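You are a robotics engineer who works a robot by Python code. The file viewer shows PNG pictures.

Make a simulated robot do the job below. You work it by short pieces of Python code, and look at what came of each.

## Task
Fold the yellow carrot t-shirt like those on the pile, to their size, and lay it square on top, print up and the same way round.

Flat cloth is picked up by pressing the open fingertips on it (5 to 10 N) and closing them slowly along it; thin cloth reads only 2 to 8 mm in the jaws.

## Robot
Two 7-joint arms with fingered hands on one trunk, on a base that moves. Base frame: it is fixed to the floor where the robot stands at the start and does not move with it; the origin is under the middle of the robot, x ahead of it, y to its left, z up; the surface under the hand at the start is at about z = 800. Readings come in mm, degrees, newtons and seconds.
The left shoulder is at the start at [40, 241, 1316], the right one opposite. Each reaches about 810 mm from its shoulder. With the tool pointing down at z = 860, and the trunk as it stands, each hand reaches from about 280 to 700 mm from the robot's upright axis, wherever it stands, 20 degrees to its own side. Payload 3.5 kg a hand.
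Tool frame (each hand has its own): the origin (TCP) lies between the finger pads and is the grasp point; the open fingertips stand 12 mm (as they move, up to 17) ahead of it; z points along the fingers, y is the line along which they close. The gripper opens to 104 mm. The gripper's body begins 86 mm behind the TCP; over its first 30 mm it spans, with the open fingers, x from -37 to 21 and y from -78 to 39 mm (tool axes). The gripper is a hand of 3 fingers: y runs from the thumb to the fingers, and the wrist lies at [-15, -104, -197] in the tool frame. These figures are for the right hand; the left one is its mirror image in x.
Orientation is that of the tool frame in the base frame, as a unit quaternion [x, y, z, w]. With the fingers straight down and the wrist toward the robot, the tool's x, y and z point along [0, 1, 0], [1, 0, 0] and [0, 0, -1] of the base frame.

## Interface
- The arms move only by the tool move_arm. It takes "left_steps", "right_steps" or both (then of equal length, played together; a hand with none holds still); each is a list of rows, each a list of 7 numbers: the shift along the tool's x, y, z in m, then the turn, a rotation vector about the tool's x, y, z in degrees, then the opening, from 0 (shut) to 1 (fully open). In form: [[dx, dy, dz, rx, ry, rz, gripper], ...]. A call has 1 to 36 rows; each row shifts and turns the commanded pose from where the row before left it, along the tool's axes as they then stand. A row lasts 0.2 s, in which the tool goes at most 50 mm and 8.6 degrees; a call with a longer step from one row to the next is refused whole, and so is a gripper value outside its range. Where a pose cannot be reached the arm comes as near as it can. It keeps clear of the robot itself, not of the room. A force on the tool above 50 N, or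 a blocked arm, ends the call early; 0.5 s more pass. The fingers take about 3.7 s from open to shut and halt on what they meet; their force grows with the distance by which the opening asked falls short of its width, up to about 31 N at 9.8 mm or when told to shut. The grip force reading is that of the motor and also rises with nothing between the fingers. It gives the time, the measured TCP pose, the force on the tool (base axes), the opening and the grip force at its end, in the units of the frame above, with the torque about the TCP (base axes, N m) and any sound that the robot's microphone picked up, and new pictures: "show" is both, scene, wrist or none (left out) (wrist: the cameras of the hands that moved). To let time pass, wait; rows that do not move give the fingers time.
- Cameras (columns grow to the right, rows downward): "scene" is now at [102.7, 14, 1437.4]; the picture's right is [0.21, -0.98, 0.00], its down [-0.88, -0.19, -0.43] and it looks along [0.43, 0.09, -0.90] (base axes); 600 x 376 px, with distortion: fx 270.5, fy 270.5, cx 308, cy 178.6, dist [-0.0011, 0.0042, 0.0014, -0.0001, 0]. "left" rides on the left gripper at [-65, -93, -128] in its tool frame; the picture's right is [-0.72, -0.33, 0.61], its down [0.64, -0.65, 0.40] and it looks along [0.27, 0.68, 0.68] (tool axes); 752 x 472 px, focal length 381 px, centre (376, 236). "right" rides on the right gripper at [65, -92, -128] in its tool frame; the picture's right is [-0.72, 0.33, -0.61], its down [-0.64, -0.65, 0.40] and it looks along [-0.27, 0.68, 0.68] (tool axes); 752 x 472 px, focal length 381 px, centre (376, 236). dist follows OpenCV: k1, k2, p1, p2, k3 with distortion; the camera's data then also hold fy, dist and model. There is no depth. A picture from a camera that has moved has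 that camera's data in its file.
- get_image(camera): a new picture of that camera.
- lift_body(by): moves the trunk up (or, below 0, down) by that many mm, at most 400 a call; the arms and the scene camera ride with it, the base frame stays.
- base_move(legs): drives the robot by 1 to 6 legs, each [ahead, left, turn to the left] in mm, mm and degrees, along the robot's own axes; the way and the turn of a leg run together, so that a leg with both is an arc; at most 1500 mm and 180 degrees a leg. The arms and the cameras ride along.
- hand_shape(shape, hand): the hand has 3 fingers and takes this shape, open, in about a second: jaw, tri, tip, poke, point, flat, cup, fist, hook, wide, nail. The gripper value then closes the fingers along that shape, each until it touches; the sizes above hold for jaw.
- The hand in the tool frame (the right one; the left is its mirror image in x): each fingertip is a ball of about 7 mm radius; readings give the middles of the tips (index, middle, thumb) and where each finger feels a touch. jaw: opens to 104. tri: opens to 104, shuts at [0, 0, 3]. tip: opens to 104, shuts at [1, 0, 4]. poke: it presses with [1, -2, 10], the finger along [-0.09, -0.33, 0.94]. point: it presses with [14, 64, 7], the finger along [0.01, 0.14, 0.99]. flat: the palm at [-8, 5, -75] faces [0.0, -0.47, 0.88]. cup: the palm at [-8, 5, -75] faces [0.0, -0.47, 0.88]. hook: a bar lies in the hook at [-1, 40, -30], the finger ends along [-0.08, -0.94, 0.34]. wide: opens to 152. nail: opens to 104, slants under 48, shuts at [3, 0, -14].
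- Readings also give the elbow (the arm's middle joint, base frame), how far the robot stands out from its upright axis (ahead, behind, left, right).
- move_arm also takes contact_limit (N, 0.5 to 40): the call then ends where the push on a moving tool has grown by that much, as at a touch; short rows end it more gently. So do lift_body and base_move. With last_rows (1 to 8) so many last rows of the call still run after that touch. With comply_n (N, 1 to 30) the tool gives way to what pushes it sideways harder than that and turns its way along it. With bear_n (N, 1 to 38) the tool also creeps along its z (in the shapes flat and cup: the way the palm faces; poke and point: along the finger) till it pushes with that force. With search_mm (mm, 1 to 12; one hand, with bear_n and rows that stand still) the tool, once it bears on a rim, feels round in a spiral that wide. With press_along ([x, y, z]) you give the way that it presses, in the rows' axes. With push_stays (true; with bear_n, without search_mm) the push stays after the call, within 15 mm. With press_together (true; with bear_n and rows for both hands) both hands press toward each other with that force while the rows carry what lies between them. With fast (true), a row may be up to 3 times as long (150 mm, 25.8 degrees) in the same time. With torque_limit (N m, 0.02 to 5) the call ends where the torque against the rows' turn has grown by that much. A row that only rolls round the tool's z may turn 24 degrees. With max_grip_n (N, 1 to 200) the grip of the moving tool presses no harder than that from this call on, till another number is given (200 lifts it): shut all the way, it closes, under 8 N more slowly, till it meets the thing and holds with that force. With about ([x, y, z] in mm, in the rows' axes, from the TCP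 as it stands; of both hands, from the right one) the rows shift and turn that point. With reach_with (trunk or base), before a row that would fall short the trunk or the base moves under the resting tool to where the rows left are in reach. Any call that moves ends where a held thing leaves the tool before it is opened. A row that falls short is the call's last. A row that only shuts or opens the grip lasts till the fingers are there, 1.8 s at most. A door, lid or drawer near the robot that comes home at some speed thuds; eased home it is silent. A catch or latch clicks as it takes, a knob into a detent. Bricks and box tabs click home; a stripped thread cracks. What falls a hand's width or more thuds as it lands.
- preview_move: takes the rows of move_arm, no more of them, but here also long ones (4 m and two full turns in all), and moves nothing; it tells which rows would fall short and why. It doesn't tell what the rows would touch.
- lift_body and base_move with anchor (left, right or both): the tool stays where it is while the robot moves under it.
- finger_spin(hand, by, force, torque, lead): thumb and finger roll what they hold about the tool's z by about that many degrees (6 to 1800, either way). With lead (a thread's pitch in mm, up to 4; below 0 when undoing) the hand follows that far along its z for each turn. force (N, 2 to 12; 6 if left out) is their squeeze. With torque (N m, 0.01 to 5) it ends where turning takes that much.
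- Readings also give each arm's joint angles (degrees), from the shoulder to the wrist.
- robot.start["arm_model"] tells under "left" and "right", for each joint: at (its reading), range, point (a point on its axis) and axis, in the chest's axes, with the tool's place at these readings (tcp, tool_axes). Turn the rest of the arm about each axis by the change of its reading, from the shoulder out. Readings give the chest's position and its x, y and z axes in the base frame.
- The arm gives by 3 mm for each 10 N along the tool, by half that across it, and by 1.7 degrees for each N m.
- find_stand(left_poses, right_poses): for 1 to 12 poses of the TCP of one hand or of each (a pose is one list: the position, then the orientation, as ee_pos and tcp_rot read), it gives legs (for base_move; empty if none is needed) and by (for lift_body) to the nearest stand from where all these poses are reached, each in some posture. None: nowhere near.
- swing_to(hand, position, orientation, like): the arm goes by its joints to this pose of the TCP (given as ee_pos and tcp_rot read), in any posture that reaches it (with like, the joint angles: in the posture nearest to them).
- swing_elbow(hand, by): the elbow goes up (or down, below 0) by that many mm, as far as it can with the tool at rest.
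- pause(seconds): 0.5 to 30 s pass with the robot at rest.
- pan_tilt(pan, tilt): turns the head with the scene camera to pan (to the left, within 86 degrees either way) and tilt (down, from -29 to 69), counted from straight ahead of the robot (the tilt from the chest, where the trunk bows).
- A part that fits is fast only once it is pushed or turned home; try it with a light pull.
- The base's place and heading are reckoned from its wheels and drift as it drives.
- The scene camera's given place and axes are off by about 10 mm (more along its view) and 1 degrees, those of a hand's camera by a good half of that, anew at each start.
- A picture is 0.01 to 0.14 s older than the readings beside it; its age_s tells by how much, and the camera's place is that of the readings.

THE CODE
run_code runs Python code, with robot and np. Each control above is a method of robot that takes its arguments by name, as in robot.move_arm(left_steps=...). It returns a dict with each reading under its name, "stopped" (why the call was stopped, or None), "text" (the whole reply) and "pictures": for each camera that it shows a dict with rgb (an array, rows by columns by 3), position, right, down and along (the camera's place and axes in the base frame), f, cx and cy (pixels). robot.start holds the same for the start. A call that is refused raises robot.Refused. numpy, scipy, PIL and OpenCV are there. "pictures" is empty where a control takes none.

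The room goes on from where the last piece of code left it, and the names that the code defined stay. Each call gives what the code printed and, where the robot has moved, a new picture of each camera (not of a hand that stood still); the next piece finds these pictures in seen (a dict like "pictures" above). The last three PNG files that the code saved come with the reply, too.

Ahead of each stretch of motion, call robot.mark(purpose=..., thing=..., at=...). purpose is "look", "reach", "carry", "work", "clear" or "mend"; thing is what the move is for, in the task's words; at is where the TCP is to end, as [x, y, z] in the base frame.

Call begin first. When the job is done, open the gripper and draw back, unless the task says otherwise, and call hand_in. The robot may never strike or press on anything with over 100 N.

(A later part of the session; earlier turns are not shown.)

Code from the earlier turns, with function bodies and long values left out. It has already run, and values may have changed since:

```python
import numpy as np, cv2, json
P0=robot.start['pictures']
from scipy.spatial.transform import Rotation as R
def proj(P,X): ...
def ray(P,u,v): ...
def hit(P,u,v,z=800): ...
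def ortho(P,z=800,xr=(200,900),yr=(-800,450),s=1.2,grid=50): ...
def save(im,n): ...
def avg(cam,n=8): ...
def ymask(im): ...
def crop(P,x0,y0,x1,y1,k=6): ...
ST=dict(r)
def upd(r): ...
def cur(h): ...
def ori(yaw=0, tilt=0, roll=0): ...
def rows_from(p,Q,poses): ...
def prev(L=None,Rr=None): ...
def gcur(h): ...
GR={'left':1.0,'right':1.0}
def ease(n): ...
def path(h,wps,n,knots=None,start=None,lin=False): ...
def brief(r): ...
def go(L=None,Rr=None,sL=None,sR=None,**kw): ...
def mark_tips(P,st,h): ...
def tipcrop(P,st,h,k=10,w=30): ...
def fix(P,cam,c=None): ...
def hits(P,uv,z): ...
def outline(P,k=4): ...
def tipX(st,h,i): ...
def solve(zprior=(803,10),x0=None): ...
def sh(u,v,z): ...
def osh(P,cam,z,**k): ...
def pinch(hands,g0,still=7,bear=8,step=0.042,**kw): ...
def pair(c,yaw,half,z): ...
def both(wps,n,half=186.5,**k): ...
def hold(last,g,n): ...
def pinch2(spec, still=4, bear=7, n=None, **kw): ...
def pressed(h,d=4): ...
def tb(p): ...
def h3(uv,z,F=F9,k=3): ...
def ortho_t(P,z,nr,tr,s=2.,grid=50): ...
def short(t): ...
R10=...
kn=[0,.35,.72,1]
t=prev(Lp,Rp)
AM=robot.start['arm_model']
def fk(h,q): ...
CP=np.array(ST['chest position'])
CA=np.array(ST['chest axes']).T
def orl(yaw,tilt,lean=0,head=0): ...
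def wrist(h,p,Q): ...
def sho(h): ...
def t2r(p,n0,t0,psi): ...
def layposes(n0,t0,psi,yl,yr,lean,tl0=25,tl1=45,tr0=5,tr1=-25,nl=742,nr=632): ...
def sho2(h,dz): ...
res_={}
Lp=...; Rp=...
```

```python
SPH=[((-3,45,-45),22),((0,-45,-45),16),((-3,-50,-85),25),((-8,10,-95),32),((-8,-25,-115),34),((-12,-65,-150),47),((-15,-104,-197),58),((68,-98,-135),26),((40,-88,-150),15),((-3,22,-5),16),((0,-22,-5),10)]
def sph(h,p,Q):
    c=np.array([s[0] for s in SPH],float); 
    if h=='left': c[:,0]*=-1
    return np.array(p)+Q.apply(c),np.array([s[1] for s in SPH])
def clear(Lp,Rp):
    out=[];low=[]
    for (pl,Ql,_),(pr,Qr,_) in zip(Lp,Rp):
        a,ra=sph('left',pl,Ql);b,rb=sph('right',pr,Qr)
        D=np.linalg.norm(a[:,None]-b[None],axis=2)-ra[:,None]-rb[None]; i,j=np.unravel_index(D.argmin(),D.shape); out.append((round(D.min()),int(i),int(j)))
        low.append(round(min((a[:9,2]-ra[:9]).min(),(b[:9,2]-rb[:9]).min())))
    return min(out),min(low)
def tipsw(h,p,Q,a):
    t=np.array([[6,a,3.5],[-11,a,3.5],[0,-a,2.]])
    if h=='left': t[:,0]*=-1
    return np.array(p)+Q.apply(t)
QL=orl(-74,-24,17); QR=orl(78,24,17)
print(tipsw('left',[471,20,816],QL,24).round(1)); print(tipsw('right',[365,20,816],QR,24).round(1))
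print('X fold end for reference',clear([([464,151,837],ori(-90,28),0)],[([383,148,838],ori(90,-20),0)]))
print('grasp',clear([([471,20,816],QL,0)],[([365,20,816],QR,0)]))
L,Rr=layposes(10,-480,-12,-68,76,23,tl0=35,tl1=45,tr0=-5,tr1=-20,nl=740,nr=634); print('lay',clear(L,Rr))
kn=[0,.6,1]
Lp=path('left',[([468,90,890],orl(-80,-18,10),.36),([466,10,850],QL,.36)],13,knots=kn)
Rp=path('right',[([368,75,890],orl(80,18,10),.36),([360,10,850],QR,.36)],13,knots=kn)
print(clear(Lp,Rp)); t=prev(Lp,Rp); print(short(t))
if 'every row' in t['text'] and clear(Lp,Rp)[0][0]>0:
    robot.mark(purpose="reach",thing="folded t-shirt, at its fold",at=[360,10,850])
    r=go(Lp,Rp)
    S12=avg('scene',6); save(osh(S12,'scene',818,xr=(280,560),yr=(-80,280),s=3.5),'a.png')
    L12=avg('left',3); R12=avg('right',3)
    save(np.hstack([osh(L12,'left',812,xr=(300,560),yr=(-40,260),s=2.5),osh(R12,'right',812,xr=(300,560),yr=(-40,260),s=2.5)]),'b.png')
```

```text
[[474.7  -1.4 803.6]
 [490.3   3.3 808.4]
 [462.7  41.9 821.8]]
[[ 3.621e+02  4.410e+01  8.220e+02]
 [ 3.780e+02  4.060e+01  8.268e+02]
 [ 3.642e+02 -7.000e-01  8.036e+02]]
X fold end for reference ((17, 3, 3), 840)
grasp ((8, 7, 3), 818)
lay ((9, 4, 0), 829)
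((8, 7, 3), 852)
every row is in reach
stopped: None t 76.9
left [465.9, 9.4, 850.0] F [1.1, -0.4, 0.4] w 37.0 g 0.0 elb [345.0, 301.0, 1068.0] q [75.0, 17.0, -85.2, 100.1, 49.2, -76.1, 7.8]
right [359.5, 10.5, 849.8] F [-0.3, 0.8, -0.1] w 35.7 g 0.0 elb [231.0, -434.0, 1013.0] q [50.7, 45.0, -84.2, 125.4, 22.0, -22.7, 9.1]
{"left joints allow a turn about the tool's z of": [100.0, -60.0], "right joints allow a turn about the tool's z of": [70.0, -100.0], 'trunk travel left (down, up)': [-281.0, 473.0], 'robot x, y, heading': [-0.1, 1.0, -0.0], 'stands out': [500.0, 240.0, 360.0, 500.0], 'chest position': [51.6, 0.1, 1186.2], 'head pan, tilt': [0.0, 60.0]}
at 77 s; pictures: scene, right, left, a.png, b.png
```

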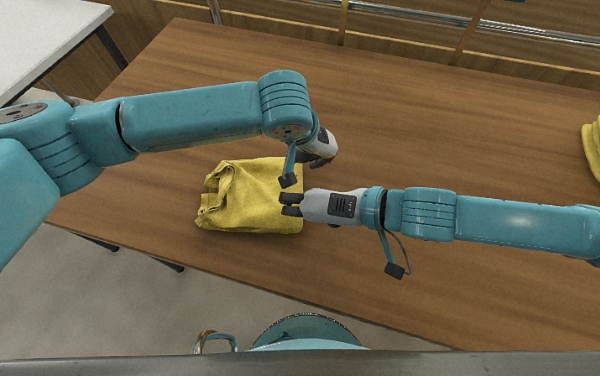

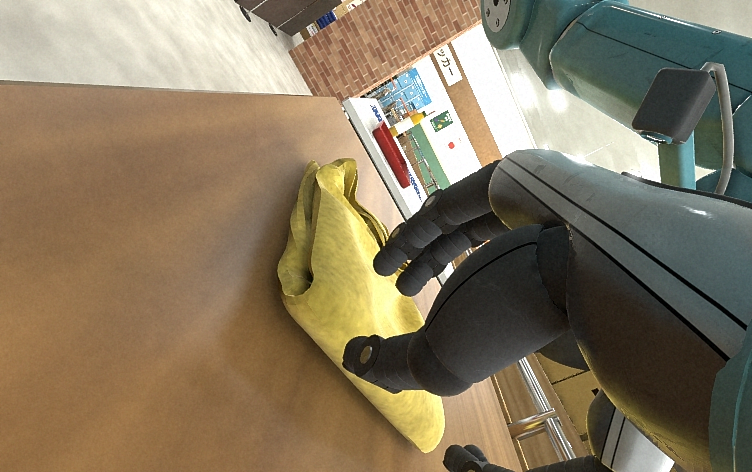

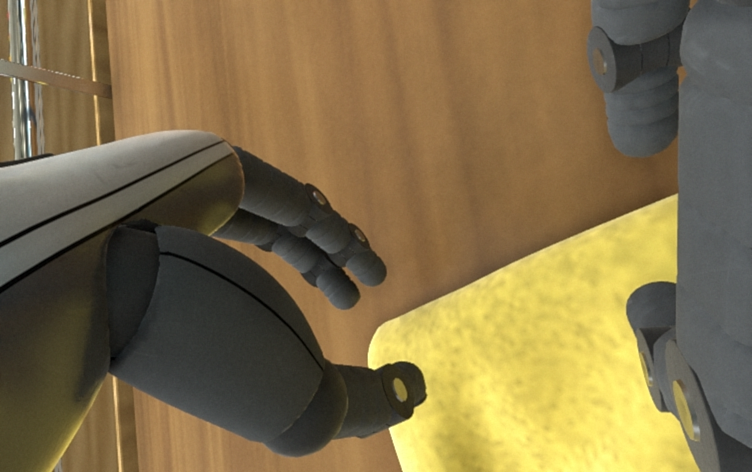

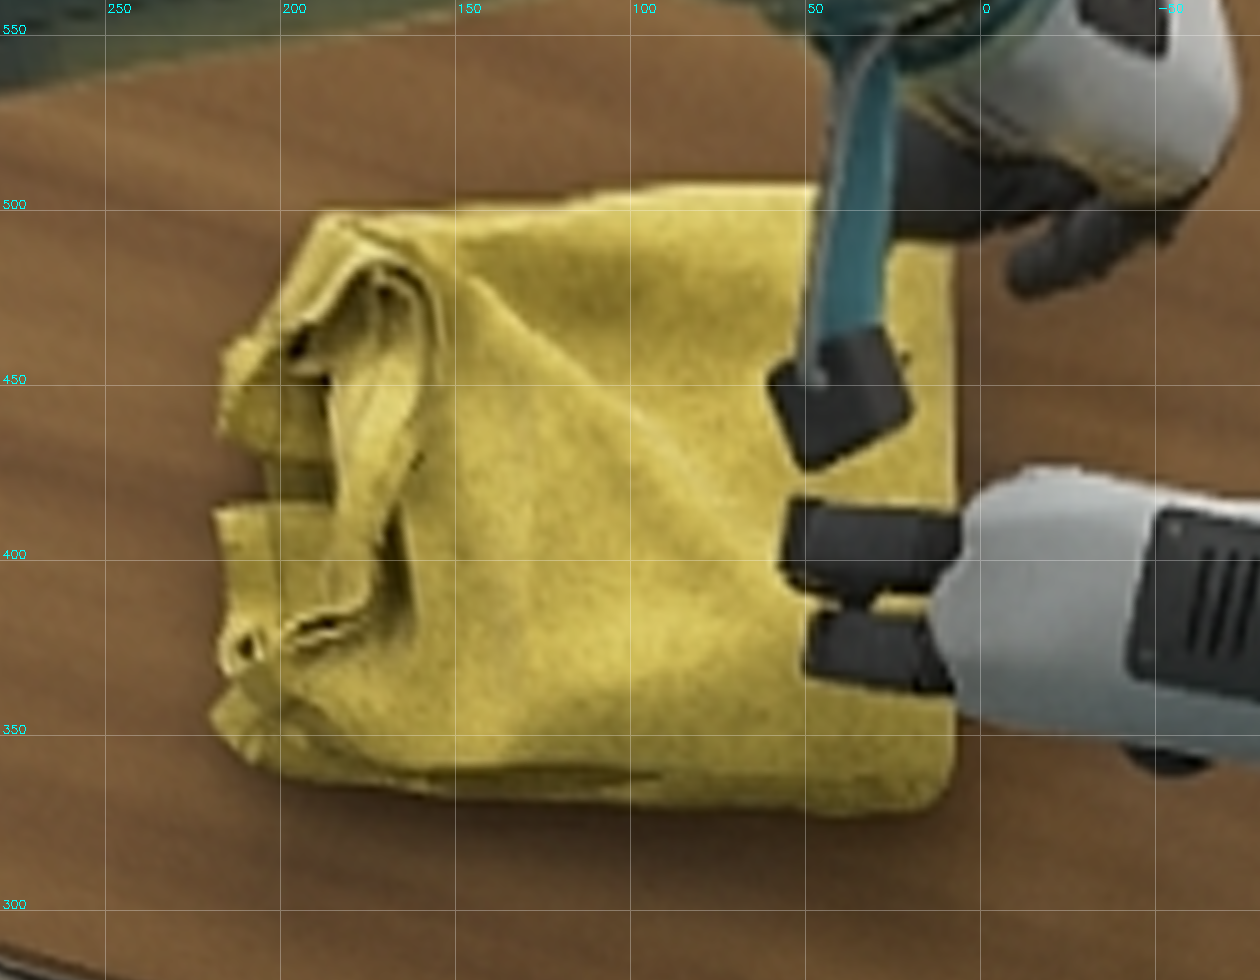

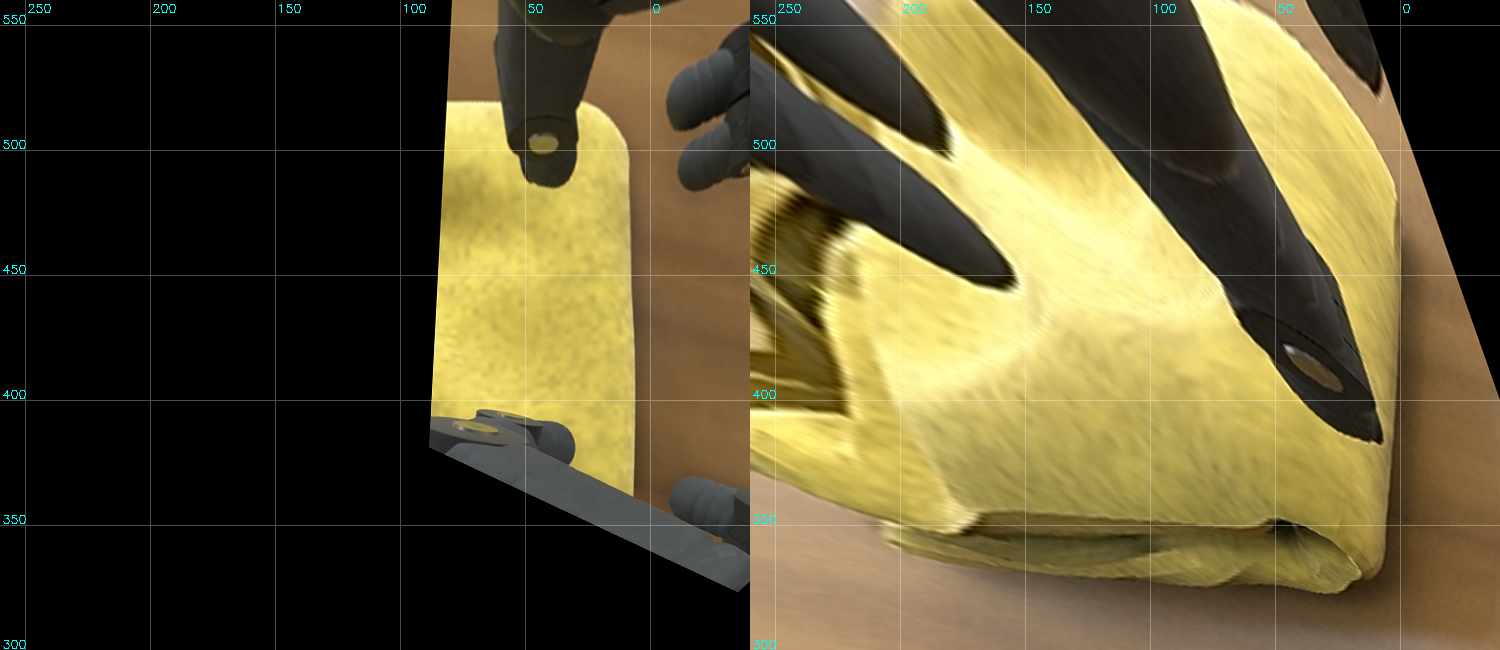

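```python
def side(P,x,yr,zr,s=5,grid=10):
    Q=dict(P); M=np.array([[0,0,1.],[0,1,0],[-1,0,0]])
    for k in('position','right','down','along'): Q[k]=M@P[k]
    return ortho(Q,z=-x,xr=zr,yr=yr,s=s,grid=grid)
FR=fix(R12,'right'); print(FR['position'])
save(np.vstack([side(FR,x,(-20,240),(785,860),s=6) for x in (333,345)]),'a.png')
save(crop(R12,250,140,470,470,4),'b.png')
```

```text
[ 236.22321915 -123.98940622  899.06141842]
at 77 s; pictures: a.png, b.png
```

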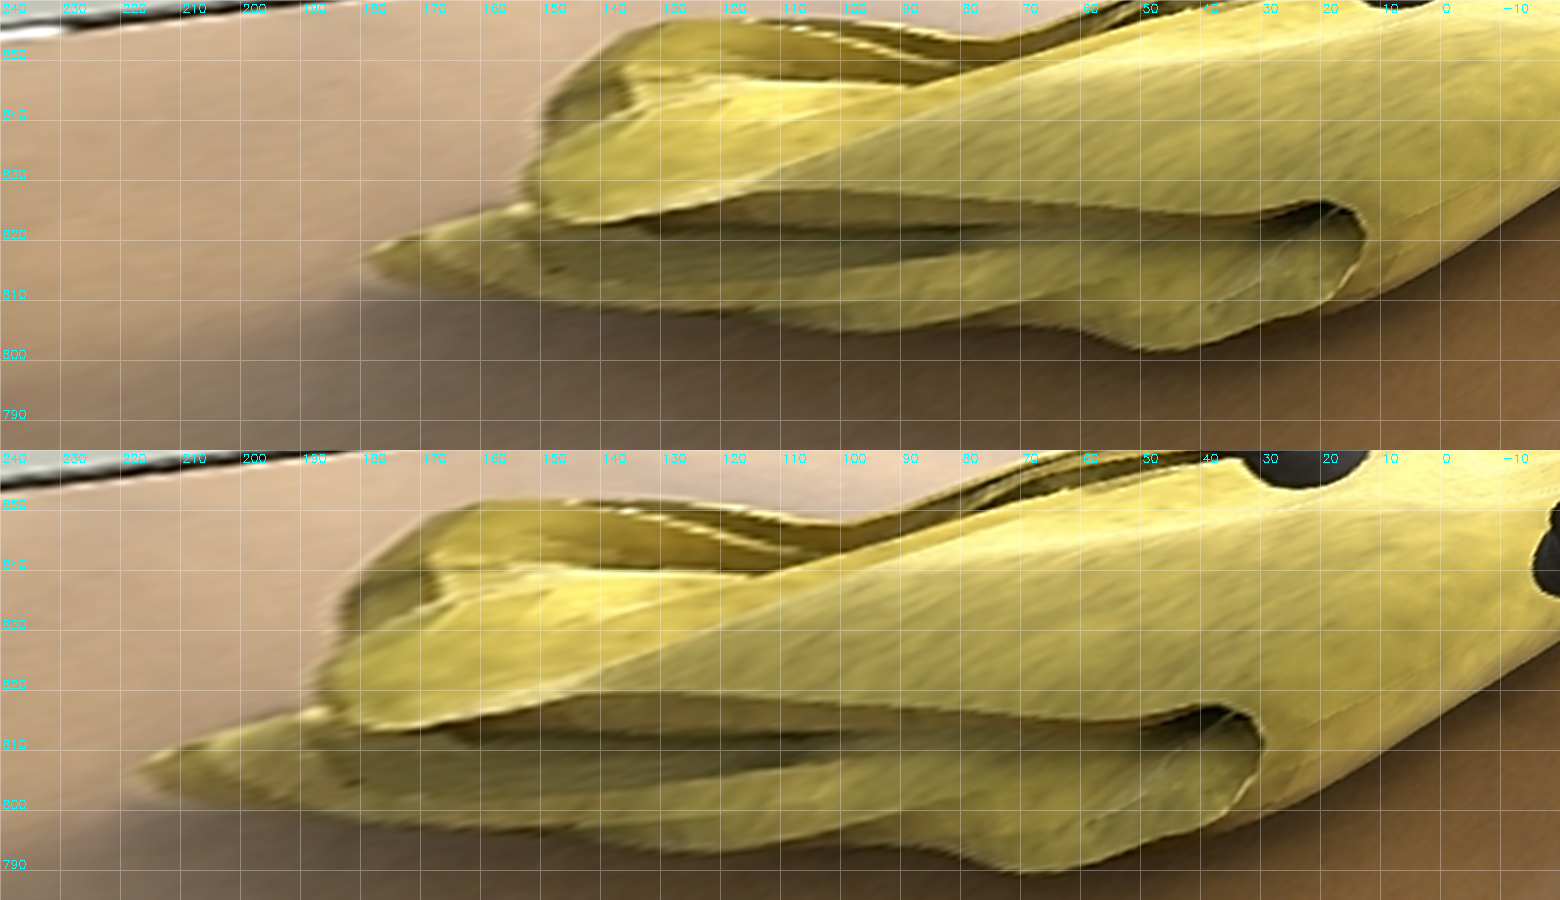

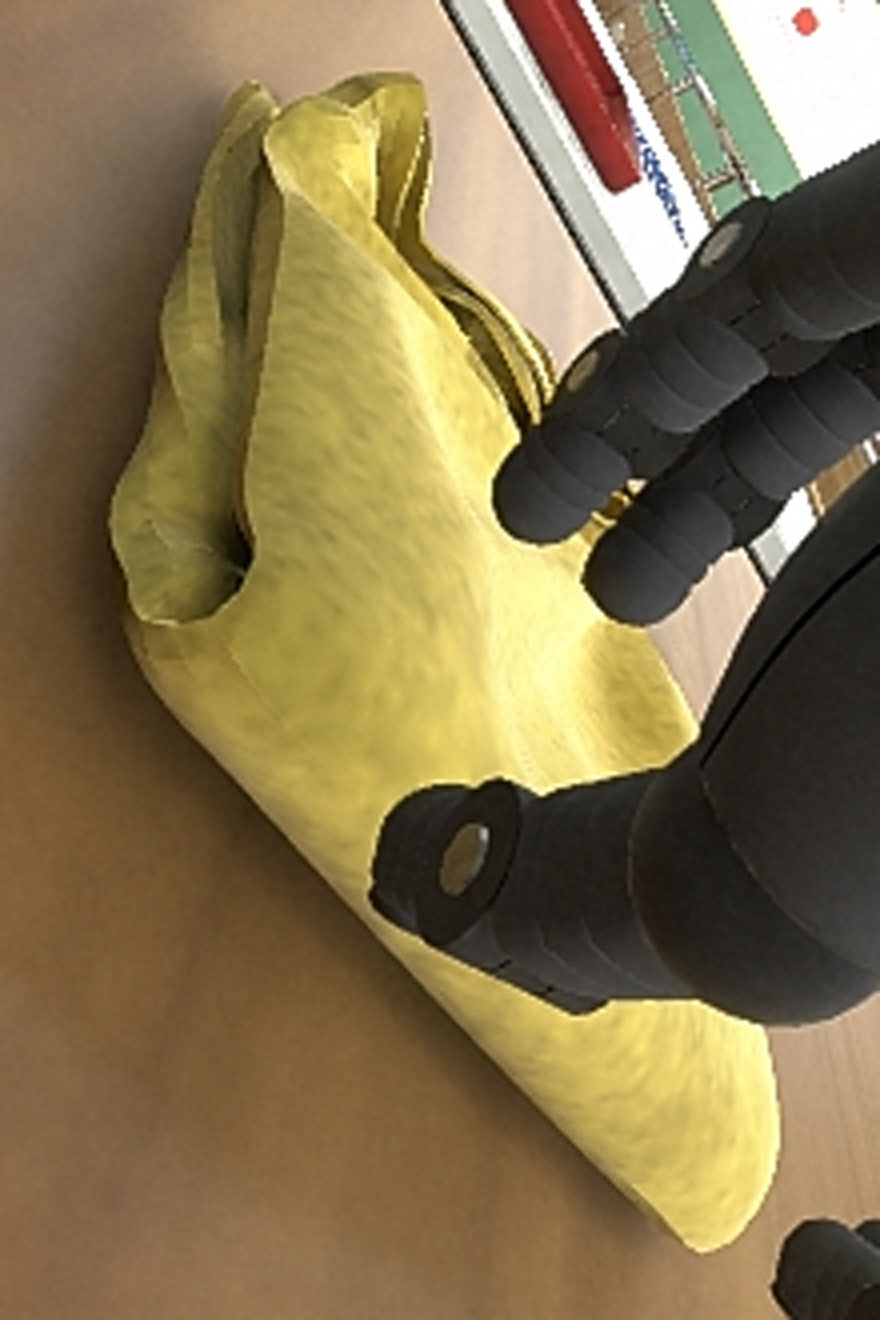

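```python
robot.mark(purpose="reach",thing="folded t-shirt, at its fold",at=[364,30,817])
Lp=path('left',[([472,19,823],QL,.36)],4); Rp=path('right',[([363,19,823],QR,.36)],4)
print(clear(Lp,Rp))
r=go(Lp,Rp)
n=9; a={}
for h,Q in (('left',QL),('right',QR)):
    d=Q.inv().apply([0,12,-3])/1000/n
    a[h+'_steps']=[[0,0,0,0,0,0,.36]]*3+[[*map(float,d),0,0,0,float(g)] for g in np.linspace(.36,0,n+1)[1:]]+[[0,0,0,0,0,0,0.]]*2
r=upd(robot.move_arm(**a,bear_n=4)); GR['left']=GR['right']=0.; brief(r)
print(r['left_fingertips'],r['right_fingertips'])
S13=avg('scene',4); save(osh(S13,'scene',818,xr=(280,560),yr=(-80,280),s=3.5),'a.png')
```

```text
((8, 7, 3), 825)
stopped: None t 78.2
left [471.9, 19.6, 823.2] F [0.8, -0.8, 0.8] w 37.0 g 0.0 elb [339.0, 306.0, 1057.0] q [72.7, 18.0, -86.6, 97.9, 46.7, -72.9, 6.9]
right [363.4, 19.1, 823.7] F [-1.1, -0.1, 2.3] w 35.7 g 0.2 elb [229.0, -421.0, 998.0] q [47.8, 42.1, -84.3, 120.2, 19.5, -20.2, 8.0]
{'right_touch': [None, None, [3.0, -28.8, 12.0]], "left joints allow a turn about the tool's z of": [100.0, -60.0], "right joints allow a turn about the tool's z of": [70.0, -110.0], 'trunk travel left (down, up)': [-281.0, 473.0], 'robot x, y, heading': [-0.1, 1.0, -0.0], 'stands out': [510.0, 240.0, 360.0, 480.0], 'chest position': [51.7, 0.0, 1186.1], 'head pan, tilt': [0.0, 60.0]}
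stopped: None t 81.6
left [472.5, 32.2, 819.2] F [0.1, -1.7, 4.1] w 8.9 g 30.9 elb [335.0, 318.0, 1056.0] q [72.2, 20.2, -86.6, 99.0, 46.5, -72.0, 6.1]
right [364.5, 31.8, 817.4] F [0.2, -0.5, 3.2] w 6.3 g 30.6 elb [231.0, -410.0, 989.0] q [46.9, 39.3, -83.9, 118.0, 18.5, -20.7, 7.9]
{'left_mean force': [0.04, -1.78, 4.1], 'right_mean force': [0.28, -0.31, 3.25], "left joints allow a turn about the tool's z of": [100.0, -60.0], "right joints allow a turn about the tool's z of": [70.0, -110.0], 'trunk travel left (down, up)': [-281.0, 473.0], 'robot x, y, heading': [-0.1, 1.0, -0.0], 'stands out': [500.0, 240.0, 370.0, 470.0], 'chest position': [51.4, -0.2, 1186.1], 'head pan, tilt': [0.0, 60.0]}
[[-8.5, 10.4, 3.0], [9.9, 10.4, 3.2], [-3.0, -7.1, 0.2]] [[4.3, 9.6, 3.6], [-9.8, 10.0, 2.4], [2.0, -6.0, -0.1]]
at 82 s; pictures: scene, right, left, a.png
```

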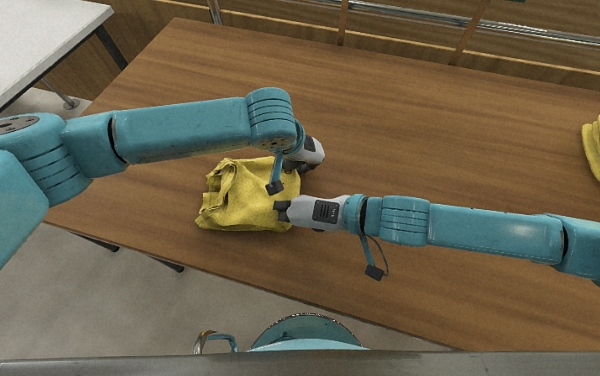

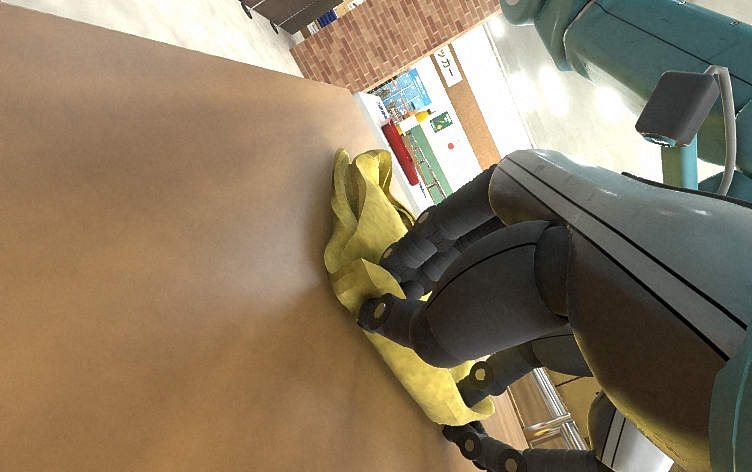

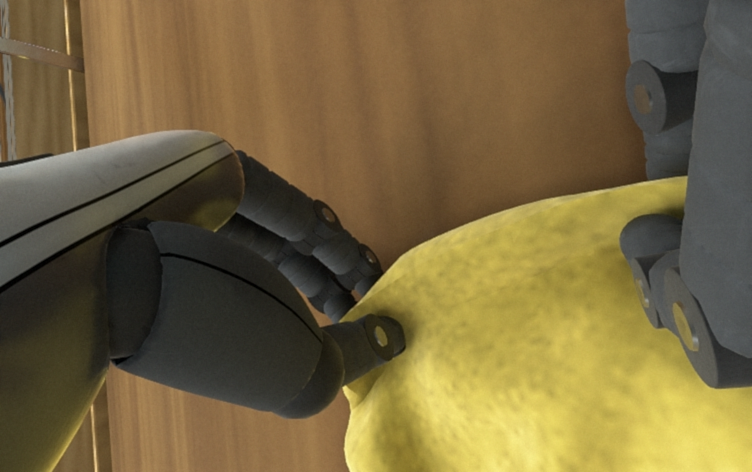

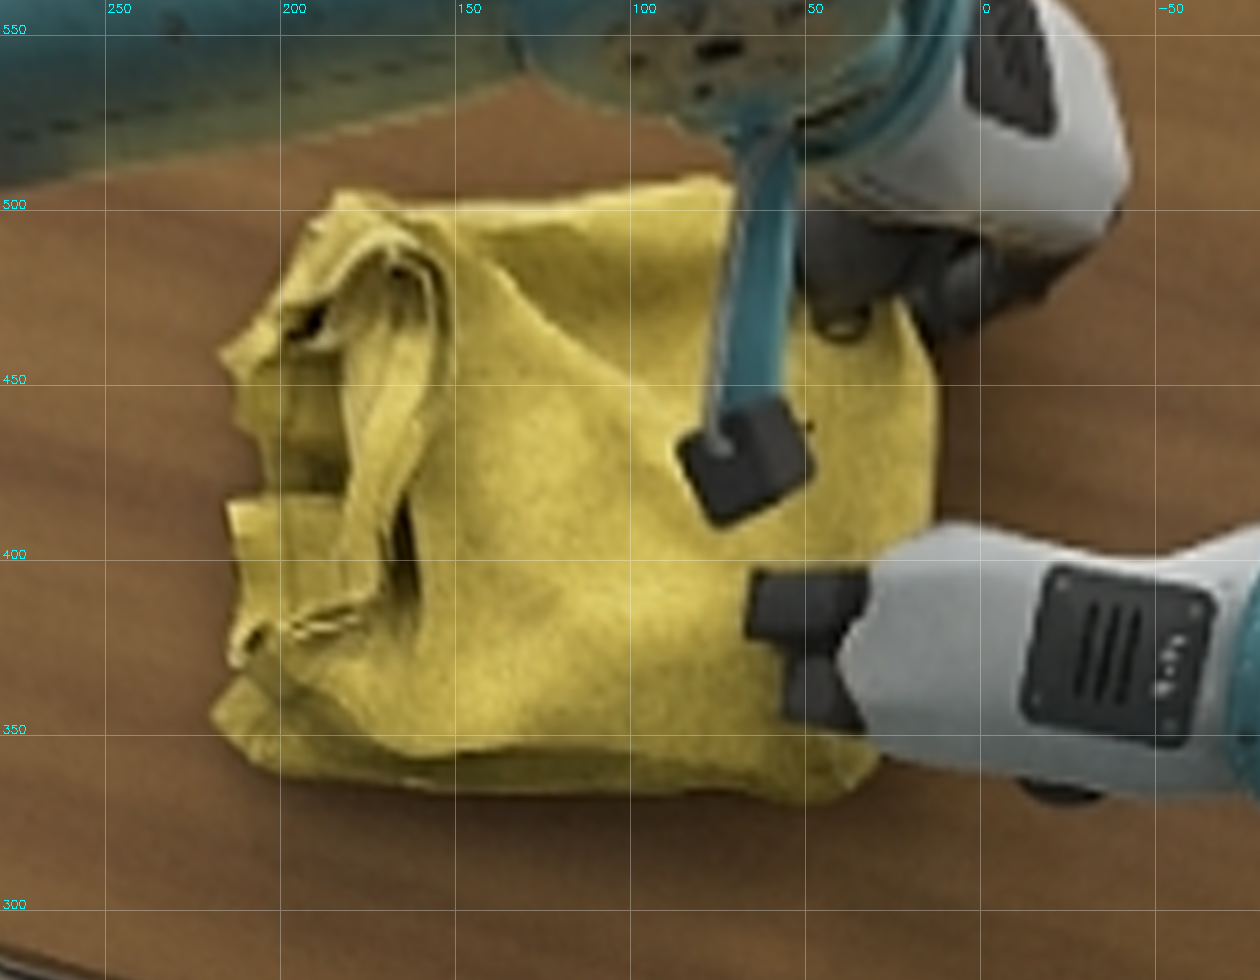

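```python
HALF=54.3
def duo(c,head,tl,tr,yl=-74,yr=78,lean=17,g=0,half=None):
    half=half or HALF; e=np.array([np.cos(np.radians(head)),np.sin(np.radians(head)),0]); c=np.array(c,float)
    return (c+half*e,orl(yl,tl,lean,head),g),(c-half*e,orl(yr,tr,lean,head),g)
def duopath(ws,n,sL=None,sR=None,knots=None):
    L=[w[0] for w in ws]; Rr=[w[1] for w in ws]
    if knots is None:
        c0=((sL or cur('left'))[0]+(sR or cur('right'))[0])/2; C=np.array([c0]+[(w[0][0]+w[1][0])/2 for w in ws]); d=np.linalg.norm(np.diff(C,axis=0),axis=1); knots=np.concatenate([[0],np.cumsum(d)])/d.sum()
    return path('left',L,n,knots=knots,start=sL),path('right',Rr,n,knots=knots,start=sR)
sL,sR=pressed('left',2),pressed('right',2)
ws=[duo([419,52,900],0,-16,17),duo([425,95,990],0,-2,8),duo([470,90,1070],2,12,3,-72,78,19),duo([600,0,1090],6,26,-2,-70,77,22),duo([700,-85,1090],10,35,-5,-68,76,25)]
Lp,Rp=duopath(ws,34,sL,sR)
print(clear(Lp,Rp)); t=prev(Lp,Rp); print(short(t))
print([round(np.linalg.norm(wrist(h,*p[-1][:2])-sho(h))) for h,p in (('left',Lp),('right',Rp))])
```

```text
((8, 7, 3), 823)
every row is in reach
[573, 509]
at 82 s; pictures: scene
```

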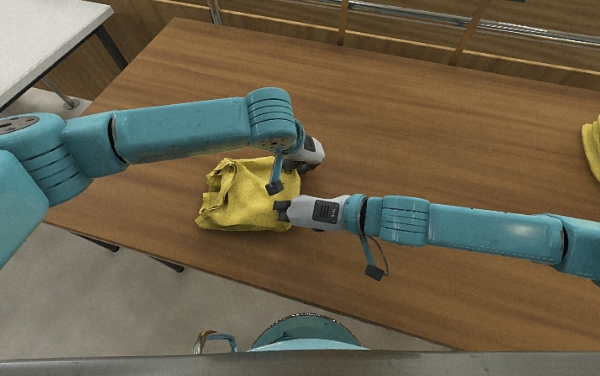

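```python
ws=[duo([419,52,900],0,-16,17),duo([425,92,985],0,-2,8),duo([445,95,1050],1,8,4,-73,78,18)]
Lp,Rp=duopath(ws,16,sL,sR)
robot.mark(purpose="carry",thing="folded t-shirt",at=[391,94,1050])
r=go(Lp,Rp,sL,sR)
S14=avg('scene',4); save(crop(S14,100,60,400,300,5),'a.png')
```

```text
stopped: None t 85.7
left [499.4, 96.2, 1051.1] F [-1.2, 1.0, -0.4] w 2.5 g 13.7 elb [281.0, 453.0, 1130.0] q [80.3, 49.3, -61.5, 117.9, 79.0, -56.2, -13.3]
right [391.5, 93.9, 1050.3] F [0.1, 0.7, -1.2] w 3.6 g 31.0 elb [366.0, -282.0, 1124.0] q [84.8, 13.0, -68.8, 121.1, 56.0, -76.3, 16.9]
{"left joints allow a turn about the tool's z of": [180.0, -70.0], "right joints allow a turn about the tool's z of": [60.0, -170.0], 'trunk travel left (down, up)': [-281.0, 473.0], 'robot x, y, heading': [-0.1, 1.0, -0.0], 'stands out': [530.0, 240.0, 520.0, 350.0], 'chest position': [51.7, 0.0, 1186.6], 'head pan, tilt': [0.0, 60.0]}
at 86 s; pictures: scene, right, left, a.png
```

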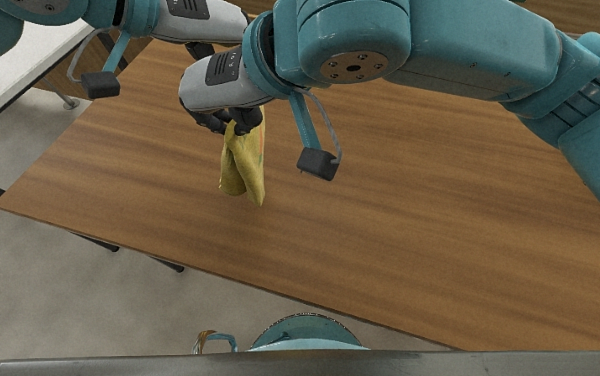

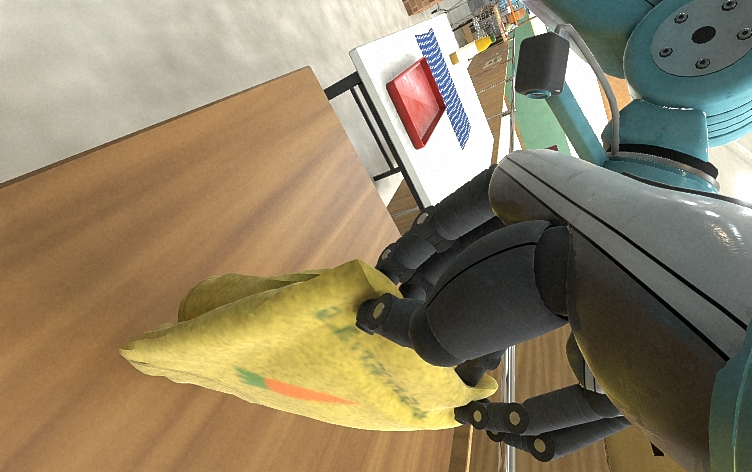

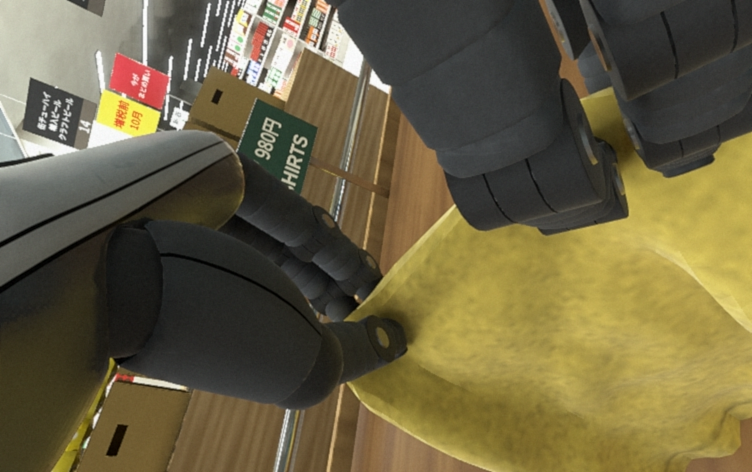

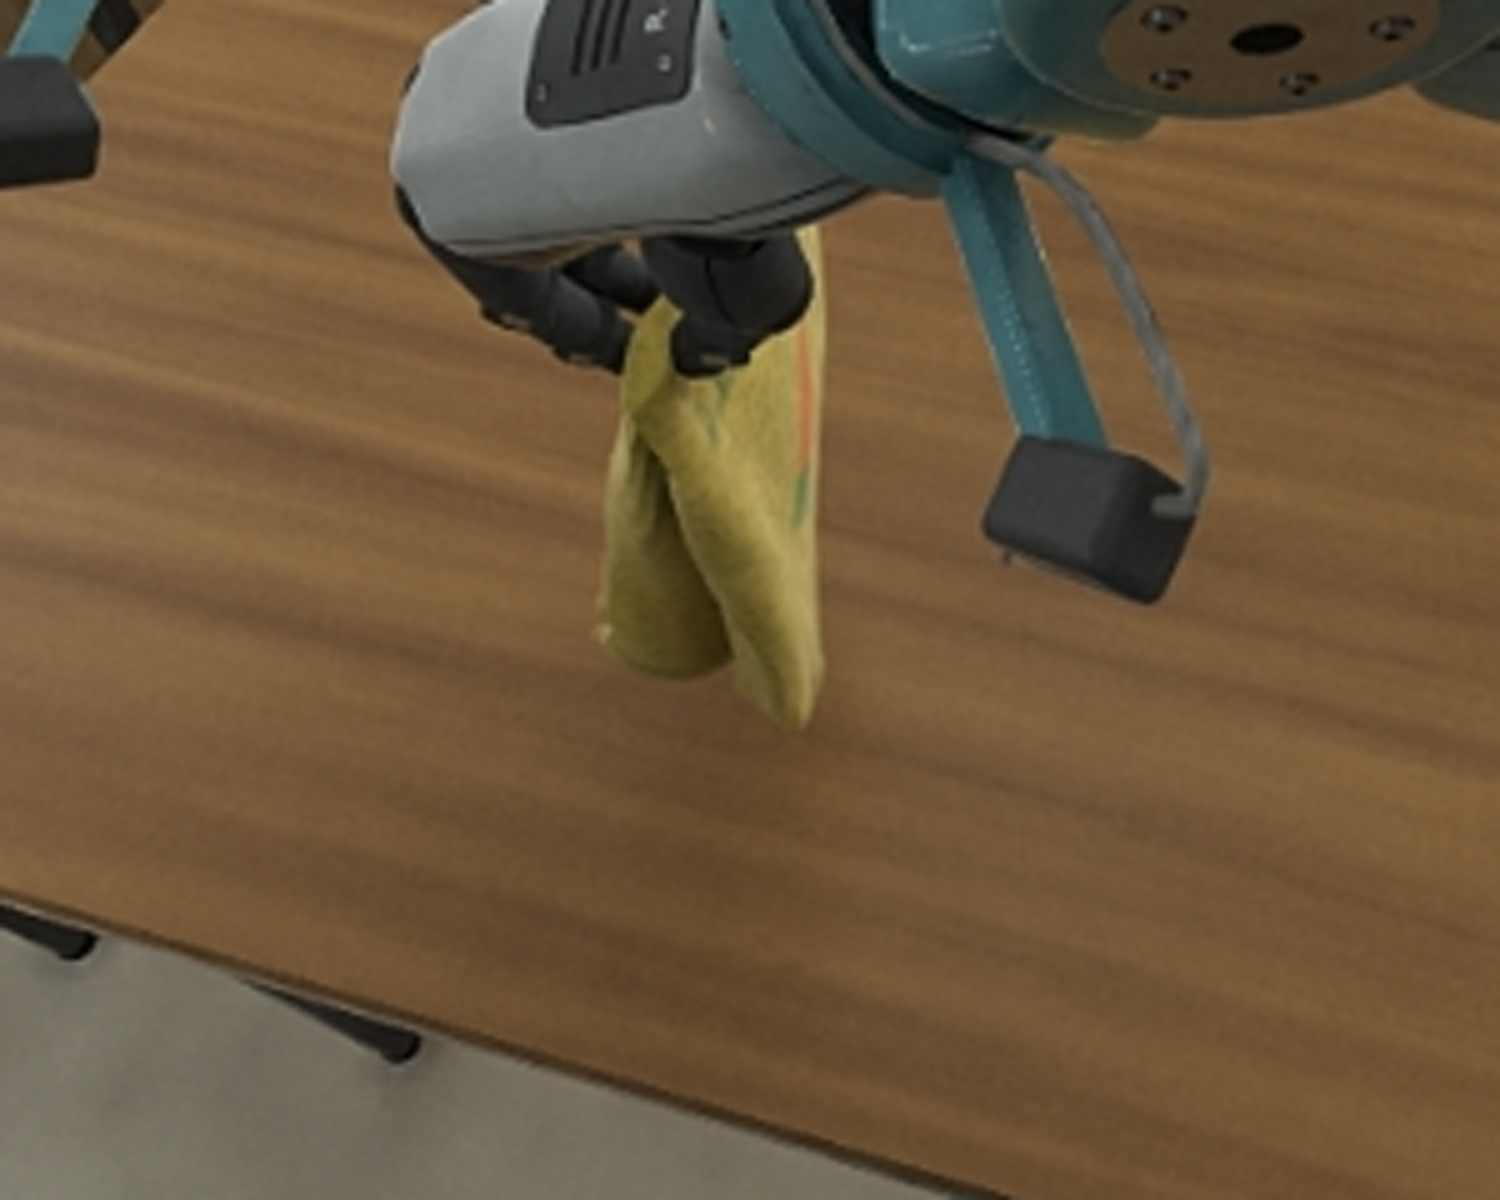

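```python
def tri(obs):
    A=np.zeros((3,3));b=np.zeros(3);rs=[]
    for P,uv in obs:
        d=ray(P,*uv); M=np.eye(3)-np.outer(d,d); A+=M;b+=M@P['position']; rs.append((P['position'],M))
    X=np.linalg.solve(A,b); return X.round(1),[round(np.linalg.norm(M@(X-p)),1) for p,M in rs]
R14=avg('right',3); L14=avg('left',3)
print(tri([(fix(S14,'scene'),(259.3,205.2)),(fix(R14,'right'),(120,350))]))
print(ST['left_fingertips'],ST['right_fingertips'])
save(np.hstack([crop(R14,430,340,550,460,6),crop(L14,310,250,430,370,6)]),'a.png')
```

```text
(array([375. ,  89.8, 840.5]), [np.float64(1.5), np.float64(1.5)])
[[-5.2, 11.8, 5.1], [12.0, 8.5, 3.8], [-1.2, -6.7, 2.3]] [[6.7, 8.9, 4.6], [-10.9, 7.6, 3.0], [1.7, -7.5, 2.3]]
at 89 s; pictures: a.png
```

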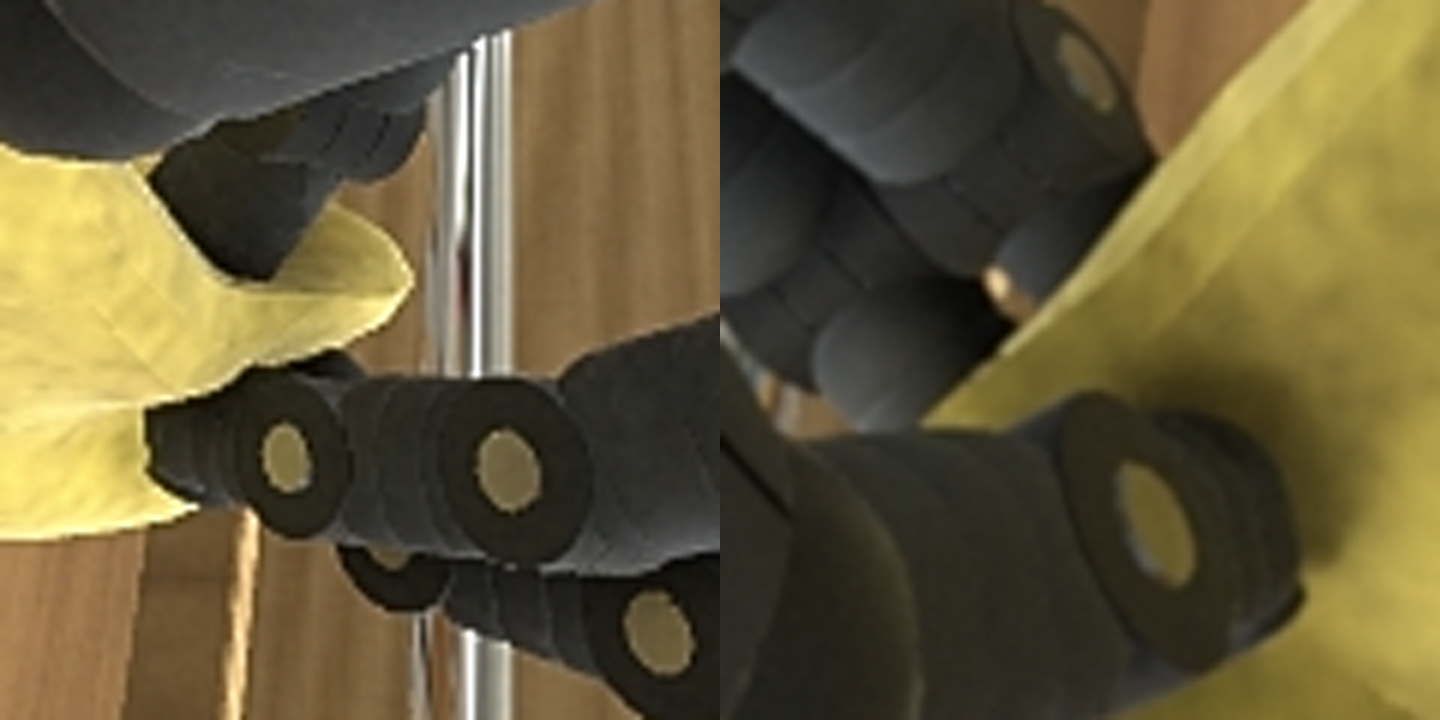

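```python
F14=fix(S14,'scene'); F0=fix(P0['scene'],'scene')
print('feet now',tb(hits(F14,np.array([[116,248.5],[180.5,269.]]),10)))
print('feet at start',tb(hits(F0,np.array([[166,195],[216,221.5]]),10)))
for z in (100,200,300): print(z,hits(F14,np.array([[305,313],[252,345],[360,343.]]),z).round().tolist())
save(np.hstack([crop(P0['scene'],110,150,270,290,5),crop(S14,60,190,220,330,5)]),'a.png')
save(crop(R10,0,0,300,60,5),'b.png')
```

```text
feet now [[ 262. 1034.]
 [ 259.  686.]]
feet at start [[ 260. 1036.]
 [ 265.  689.]]
100 [[243.0, 5.0, 100.0], [135.0, 208.0, 100.0], [138.0, -207.0, 100.0]]
200 [[236.0, 4.0, 200.0], [137.0, 191.0, 200.0], [139.0, -190.0, 200.0]]
300 [[228.0, 4.0, 300.0], [138.0, 174.0, 300.0], [140.0, -173.0, 300.0]]
at 89 s; pictures: a.png, b.png
```

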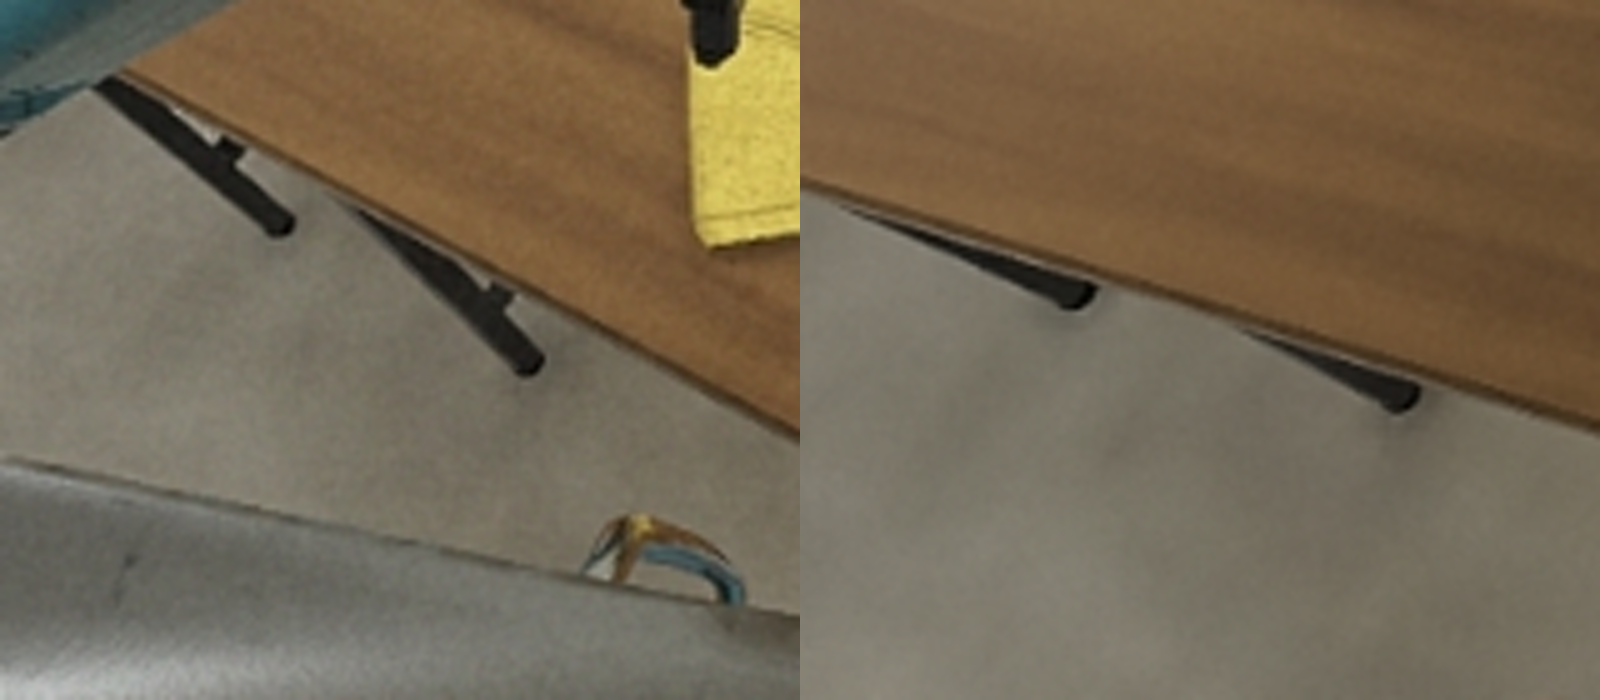

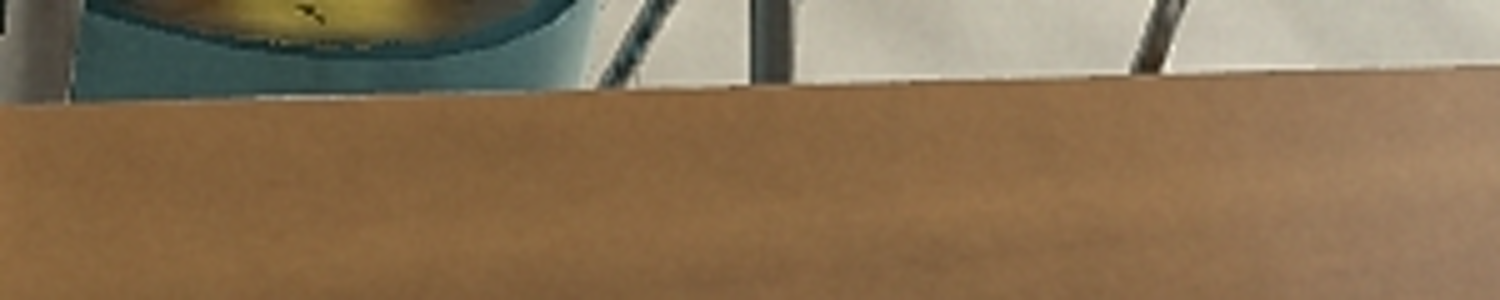

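```python
FR10=fix(R10,'right'); print(FR10['position'])
for uv in ((118,15),(125,10),(154,10),(232,8)):
    print(uv,[hits(FR10,np.array([uv],float),z)[0].round().tolist() for z in (800,750,700,600)])
for uv in ((195,350),(203,333),(212,331),(228,334),(235,348)):
    print('scene',uv,[hits(F14,np.array([uv],float),z)[0].round().tolist() for z in (1000,900,800,700)])
for uv in ((228,262),(236,254),(256,264)):
    print('start',uv,[hits(F0,np.array([uv],float),z)[0].round().tolist() for z in (1130,1030,930,830)])
```

```text
[ 298.51716233 -292.02413387  983.28966447]
(118, 15) [[172.0, -116.0, 800.0], [137.0, -67.0, 750.0], [102.0, -19.0, 700.0], [33.0, 77.0, 600.0]]
(125, 10) [[170.0, -109.0, 800.0], [135.0, -59.0, 750.0], [100.0, -9.0, 700.0], [30.0, 91.0, 600.0]]
(154, 10) [[175.0, -92.0, 800.0], [142.0, -38.0, 750.0], [108.0, 16.0, 700.0], [41.0, 125.0, 600.0]]
(232, 8) [[191.0, -35.0, 800.0], [162.0, 35.0, 750.0], [132.0, 105.0, 700.0], [74.0, 245.0, 600.0]]
scene (195, 350) [[144.0, 112.0, 1000.0], [142.0, 147.0, 900.0], [139.0, 181.0, 800.0], [137.0, 216.0, 700.0]]
scene (203, 333) [[159.0, 107.0, 1000.0], [161.0, 140.0, 900.0], [163.0, 173.0, 800.0], [165.0, 206.0, 700.0]]
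scene (212, 331) [[161.0, 98.0, 1000.0], [163.0, 128.0, 900.0], [166.0, 158.0, 800.0], [168.0, 188.0, 700.0]]
scene (228, 334) [[158.0, 81.0, 1000.0], [159.0, 106.0, 900.0], [161.0, 131.0, 800.0], [163.0, 156.0, 700.0]]
scene (235, 348) [[145.0, 73.0, 1000.0], [143.0, 95.0, 900.0], [141.0, 117.0, 800.0], [139.0, 139.0, 700.0]]
start (228, 262) [[137.0, 113.0, 1130.0], [148.0, 143.0, 1030.0], [158.0, 174.0, 930.0], [169.0, 204.0, 830.0]]
start (236, 254) [[148.0, 107.0, 1130.0], [161.0, 135.0, 1030.0], [175.0, 164.0, 930.0], [189.0, 192.0, 830.0]]
start (256, 264) [[142.0, 81.0, 1130.0], [153.0, 102.0, 1030.0], [165.0, 122.0, 930.0], [177.0, 143.0, 830.0]]
at 89 s; pictures: none, as the robot has not moved
```

```python
def duoT(n,t,z,base,tl,tr,yl,yr,lean,g=0,head=0,half=53.5):
    n0,t0,psi=base
    return duo(t2r([n,t,z],n0,t0,psi),-psi+head,tl,tr,yl,yr,lean,g,half)
def dist(w,dz=0): return [round(np.linalg.norm(wrist(h,*x[:2])-sho2(h,dz))) for h,x in zip(('left','right'),w)]
for psi in (-4,-8):
 for lean,yl,yr in ((25,-68,76),(30,-64,74)):
  for t0 in (-570,-540,-510,-480,-450):
    b=(0,t0,psi)
    print(psi,lean,t0,'start',dist(duoT(688,-712,1095,b,32,-3,yl,yr,lean)),'mid',dist(duoT(688,-590,1000,b,38,-10,yl,yr,lean)),
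      'end',dist(duoT(688,-497,882,b,42,-20,yl,yr,lean)),'end low',dist(duoT(688,-497,882,b,42,-20,yl,yr,lean),-50),'brush low',dist(duoT(688,-455,885,b,25,-5,yl,yr,lean),-50))
```

```text
-4 25 -570 start [586, 496] mid [577, 513] end [621, 579] end low [591, 562] brush low [560, 552]
-4 25 -540 start [597, 496] mid [581, 505] end [620, 564] end low [589, 547] brush low [558, 538]
-4 25 -510 start [609, 499] mid [586, 498] end [621, 551] end low [590, 534] brush low [557, 525]
-4 25 -480 start [622, 503] mid [593, 493] end [622, 540] end low [592, 522] brush low [559, 514]
-4 25 -450 start [636, 508] mid [601, 490] end [626, 530] end low [595, 511] brush low [562, 504]
-4 30 -570 start [572, 476] mid [565, 495] end [614, 564] end low [582, 547] brush low [546, 538]
-4 30 -540 start [583, 477] mid [569, 487] end [613, 550] end low [581, 532] brush low [544, 524]
-4 30 -510 start [596, 479] mid [575, 480] end [614, 537] end low [581, 518] brush low [544, 510]
-4 30 -480 start [609, 483] mid [583, 475] end [616, 525] end low [583, 506] brush low [546, 498]
-4 30 -450 start [624, 489] mid [591, 472] end [619, 515] end low [587, 495] brush low [549, 488]
-8 25 -570 start [569, 513] mid [560, 530] end [607, 595] end low [576, 579] brush low [545, 569]
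-8 25 -540 start [579, 513] mid [564, 522] end [606, 581] end low [574, 564] brush low [543, 555]
-8 25 -510 start [591, 515] mid [569, 516] end [606, 568] end low [574, 551] brush low [542, 543]
-8 25 -480 start [604, 519] mid [576, 511] end [607, 557] end low [576, 539] brush low [543, 531]
-8 25 -450 start [619, 524] mid [584, 508] end [610, 547] end low [579, 529] brush low [545, 521]
-8 30 -570 start [555, 493] mid [549, 513] end [600, 581] end low [567, 564] brush low [532, 555]
-8 30 -540 start [566, 493] mid [553, 504] end [599, 566] end low [566, 549] brush low [529, 541]
-8 30 -510 start [578, 495] mid [559, 498] end [599, 553] end low [566, 535] brush low [529, 527]
-8 30 -480 start [592, 499] mid [566, 493] end [601, 542] end low [568, 523] brush low [530, 516]
-8 30 -450 start [607, 505] mid [574, 489] end [604, 531] end low [571, 512] brush low [533, 506]
at 89 s; pictures: none, as the robot has not moved
```

```python
for psi,t0 in ((-7,-535),(-7,-515)):
 for lean,yl,yr,tl in ((28,-66,76,22),(28,-62,76,28),(32,-62,74,24),(32,-66,74,30)):
    b=(0,t0,psi)
    W=[duoT(688,-712,1095,b,tl,0,yl,yr,lean),duoT(688,-545,1000,b,tl+3,-10,yl,yr,lean),duoT(688,-497,882,b,tl+8,-22,yl,yr,lean),duoT(688,-455,885,b,15,-5,yl,yr,lean)]
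    print(psi,t0,lean,yl,tl,dist(W[0]),dist(W[1]),dist(W[2],-70),dist(W[3],-70),clear([w[0] for w in W],[w[1] for w in W]),short(prev([w[0] for w in W[:2]],[w[1] for w in W[:2]]))[:150])
```

```text
-7 -535 28 -66 22 [580, 499] [540, 520] [537, 548] [517, 535] ((1, 4, 0), 858) every row is in reach
-7 -535 28 -62 28 [570, 499] [537, 520] [539, 548] [509, 535] ((-6, 4, 0), 838) every row is in reach
-7 -535 32 -62 24 [566, 483] [530, 506] [531, 535] [504, 523] ((-11, 4, 0), 839) every row is in reach
-7 -535 32 -66 30 [573, 483] [547, 506] [552, 535] [511, 523] ((-4, 4, 0), 828) every row is in reach
-7 -515 28 -66 22 [589, 501] [543, 514] [538, 538] [517, 526] ((1, 4, 0), 858) left hand would fall short: row 1 (row 1: the arm is stretched; short by 6.0 mm and 0.0 degrees; another posture of the arm reaches the last pose; wit
-7 -515 28 -62 28 [579, 501] [540, 514] [540, 538] [510, 526] ((-6, 4, 0), 838) every row is in reach
-7 -515 32 -62 24 [575, 485] [533, 500] [531, 526] [504, 514] ((-11, 4, 0), 839) every row is in reach
-7 -515 32 -66 30 [582, 485] [549, 500] [552, 526] [511, 514] ((-4, 4, 0), 828) every row is in reach
at 89 s; pictures: scene
```

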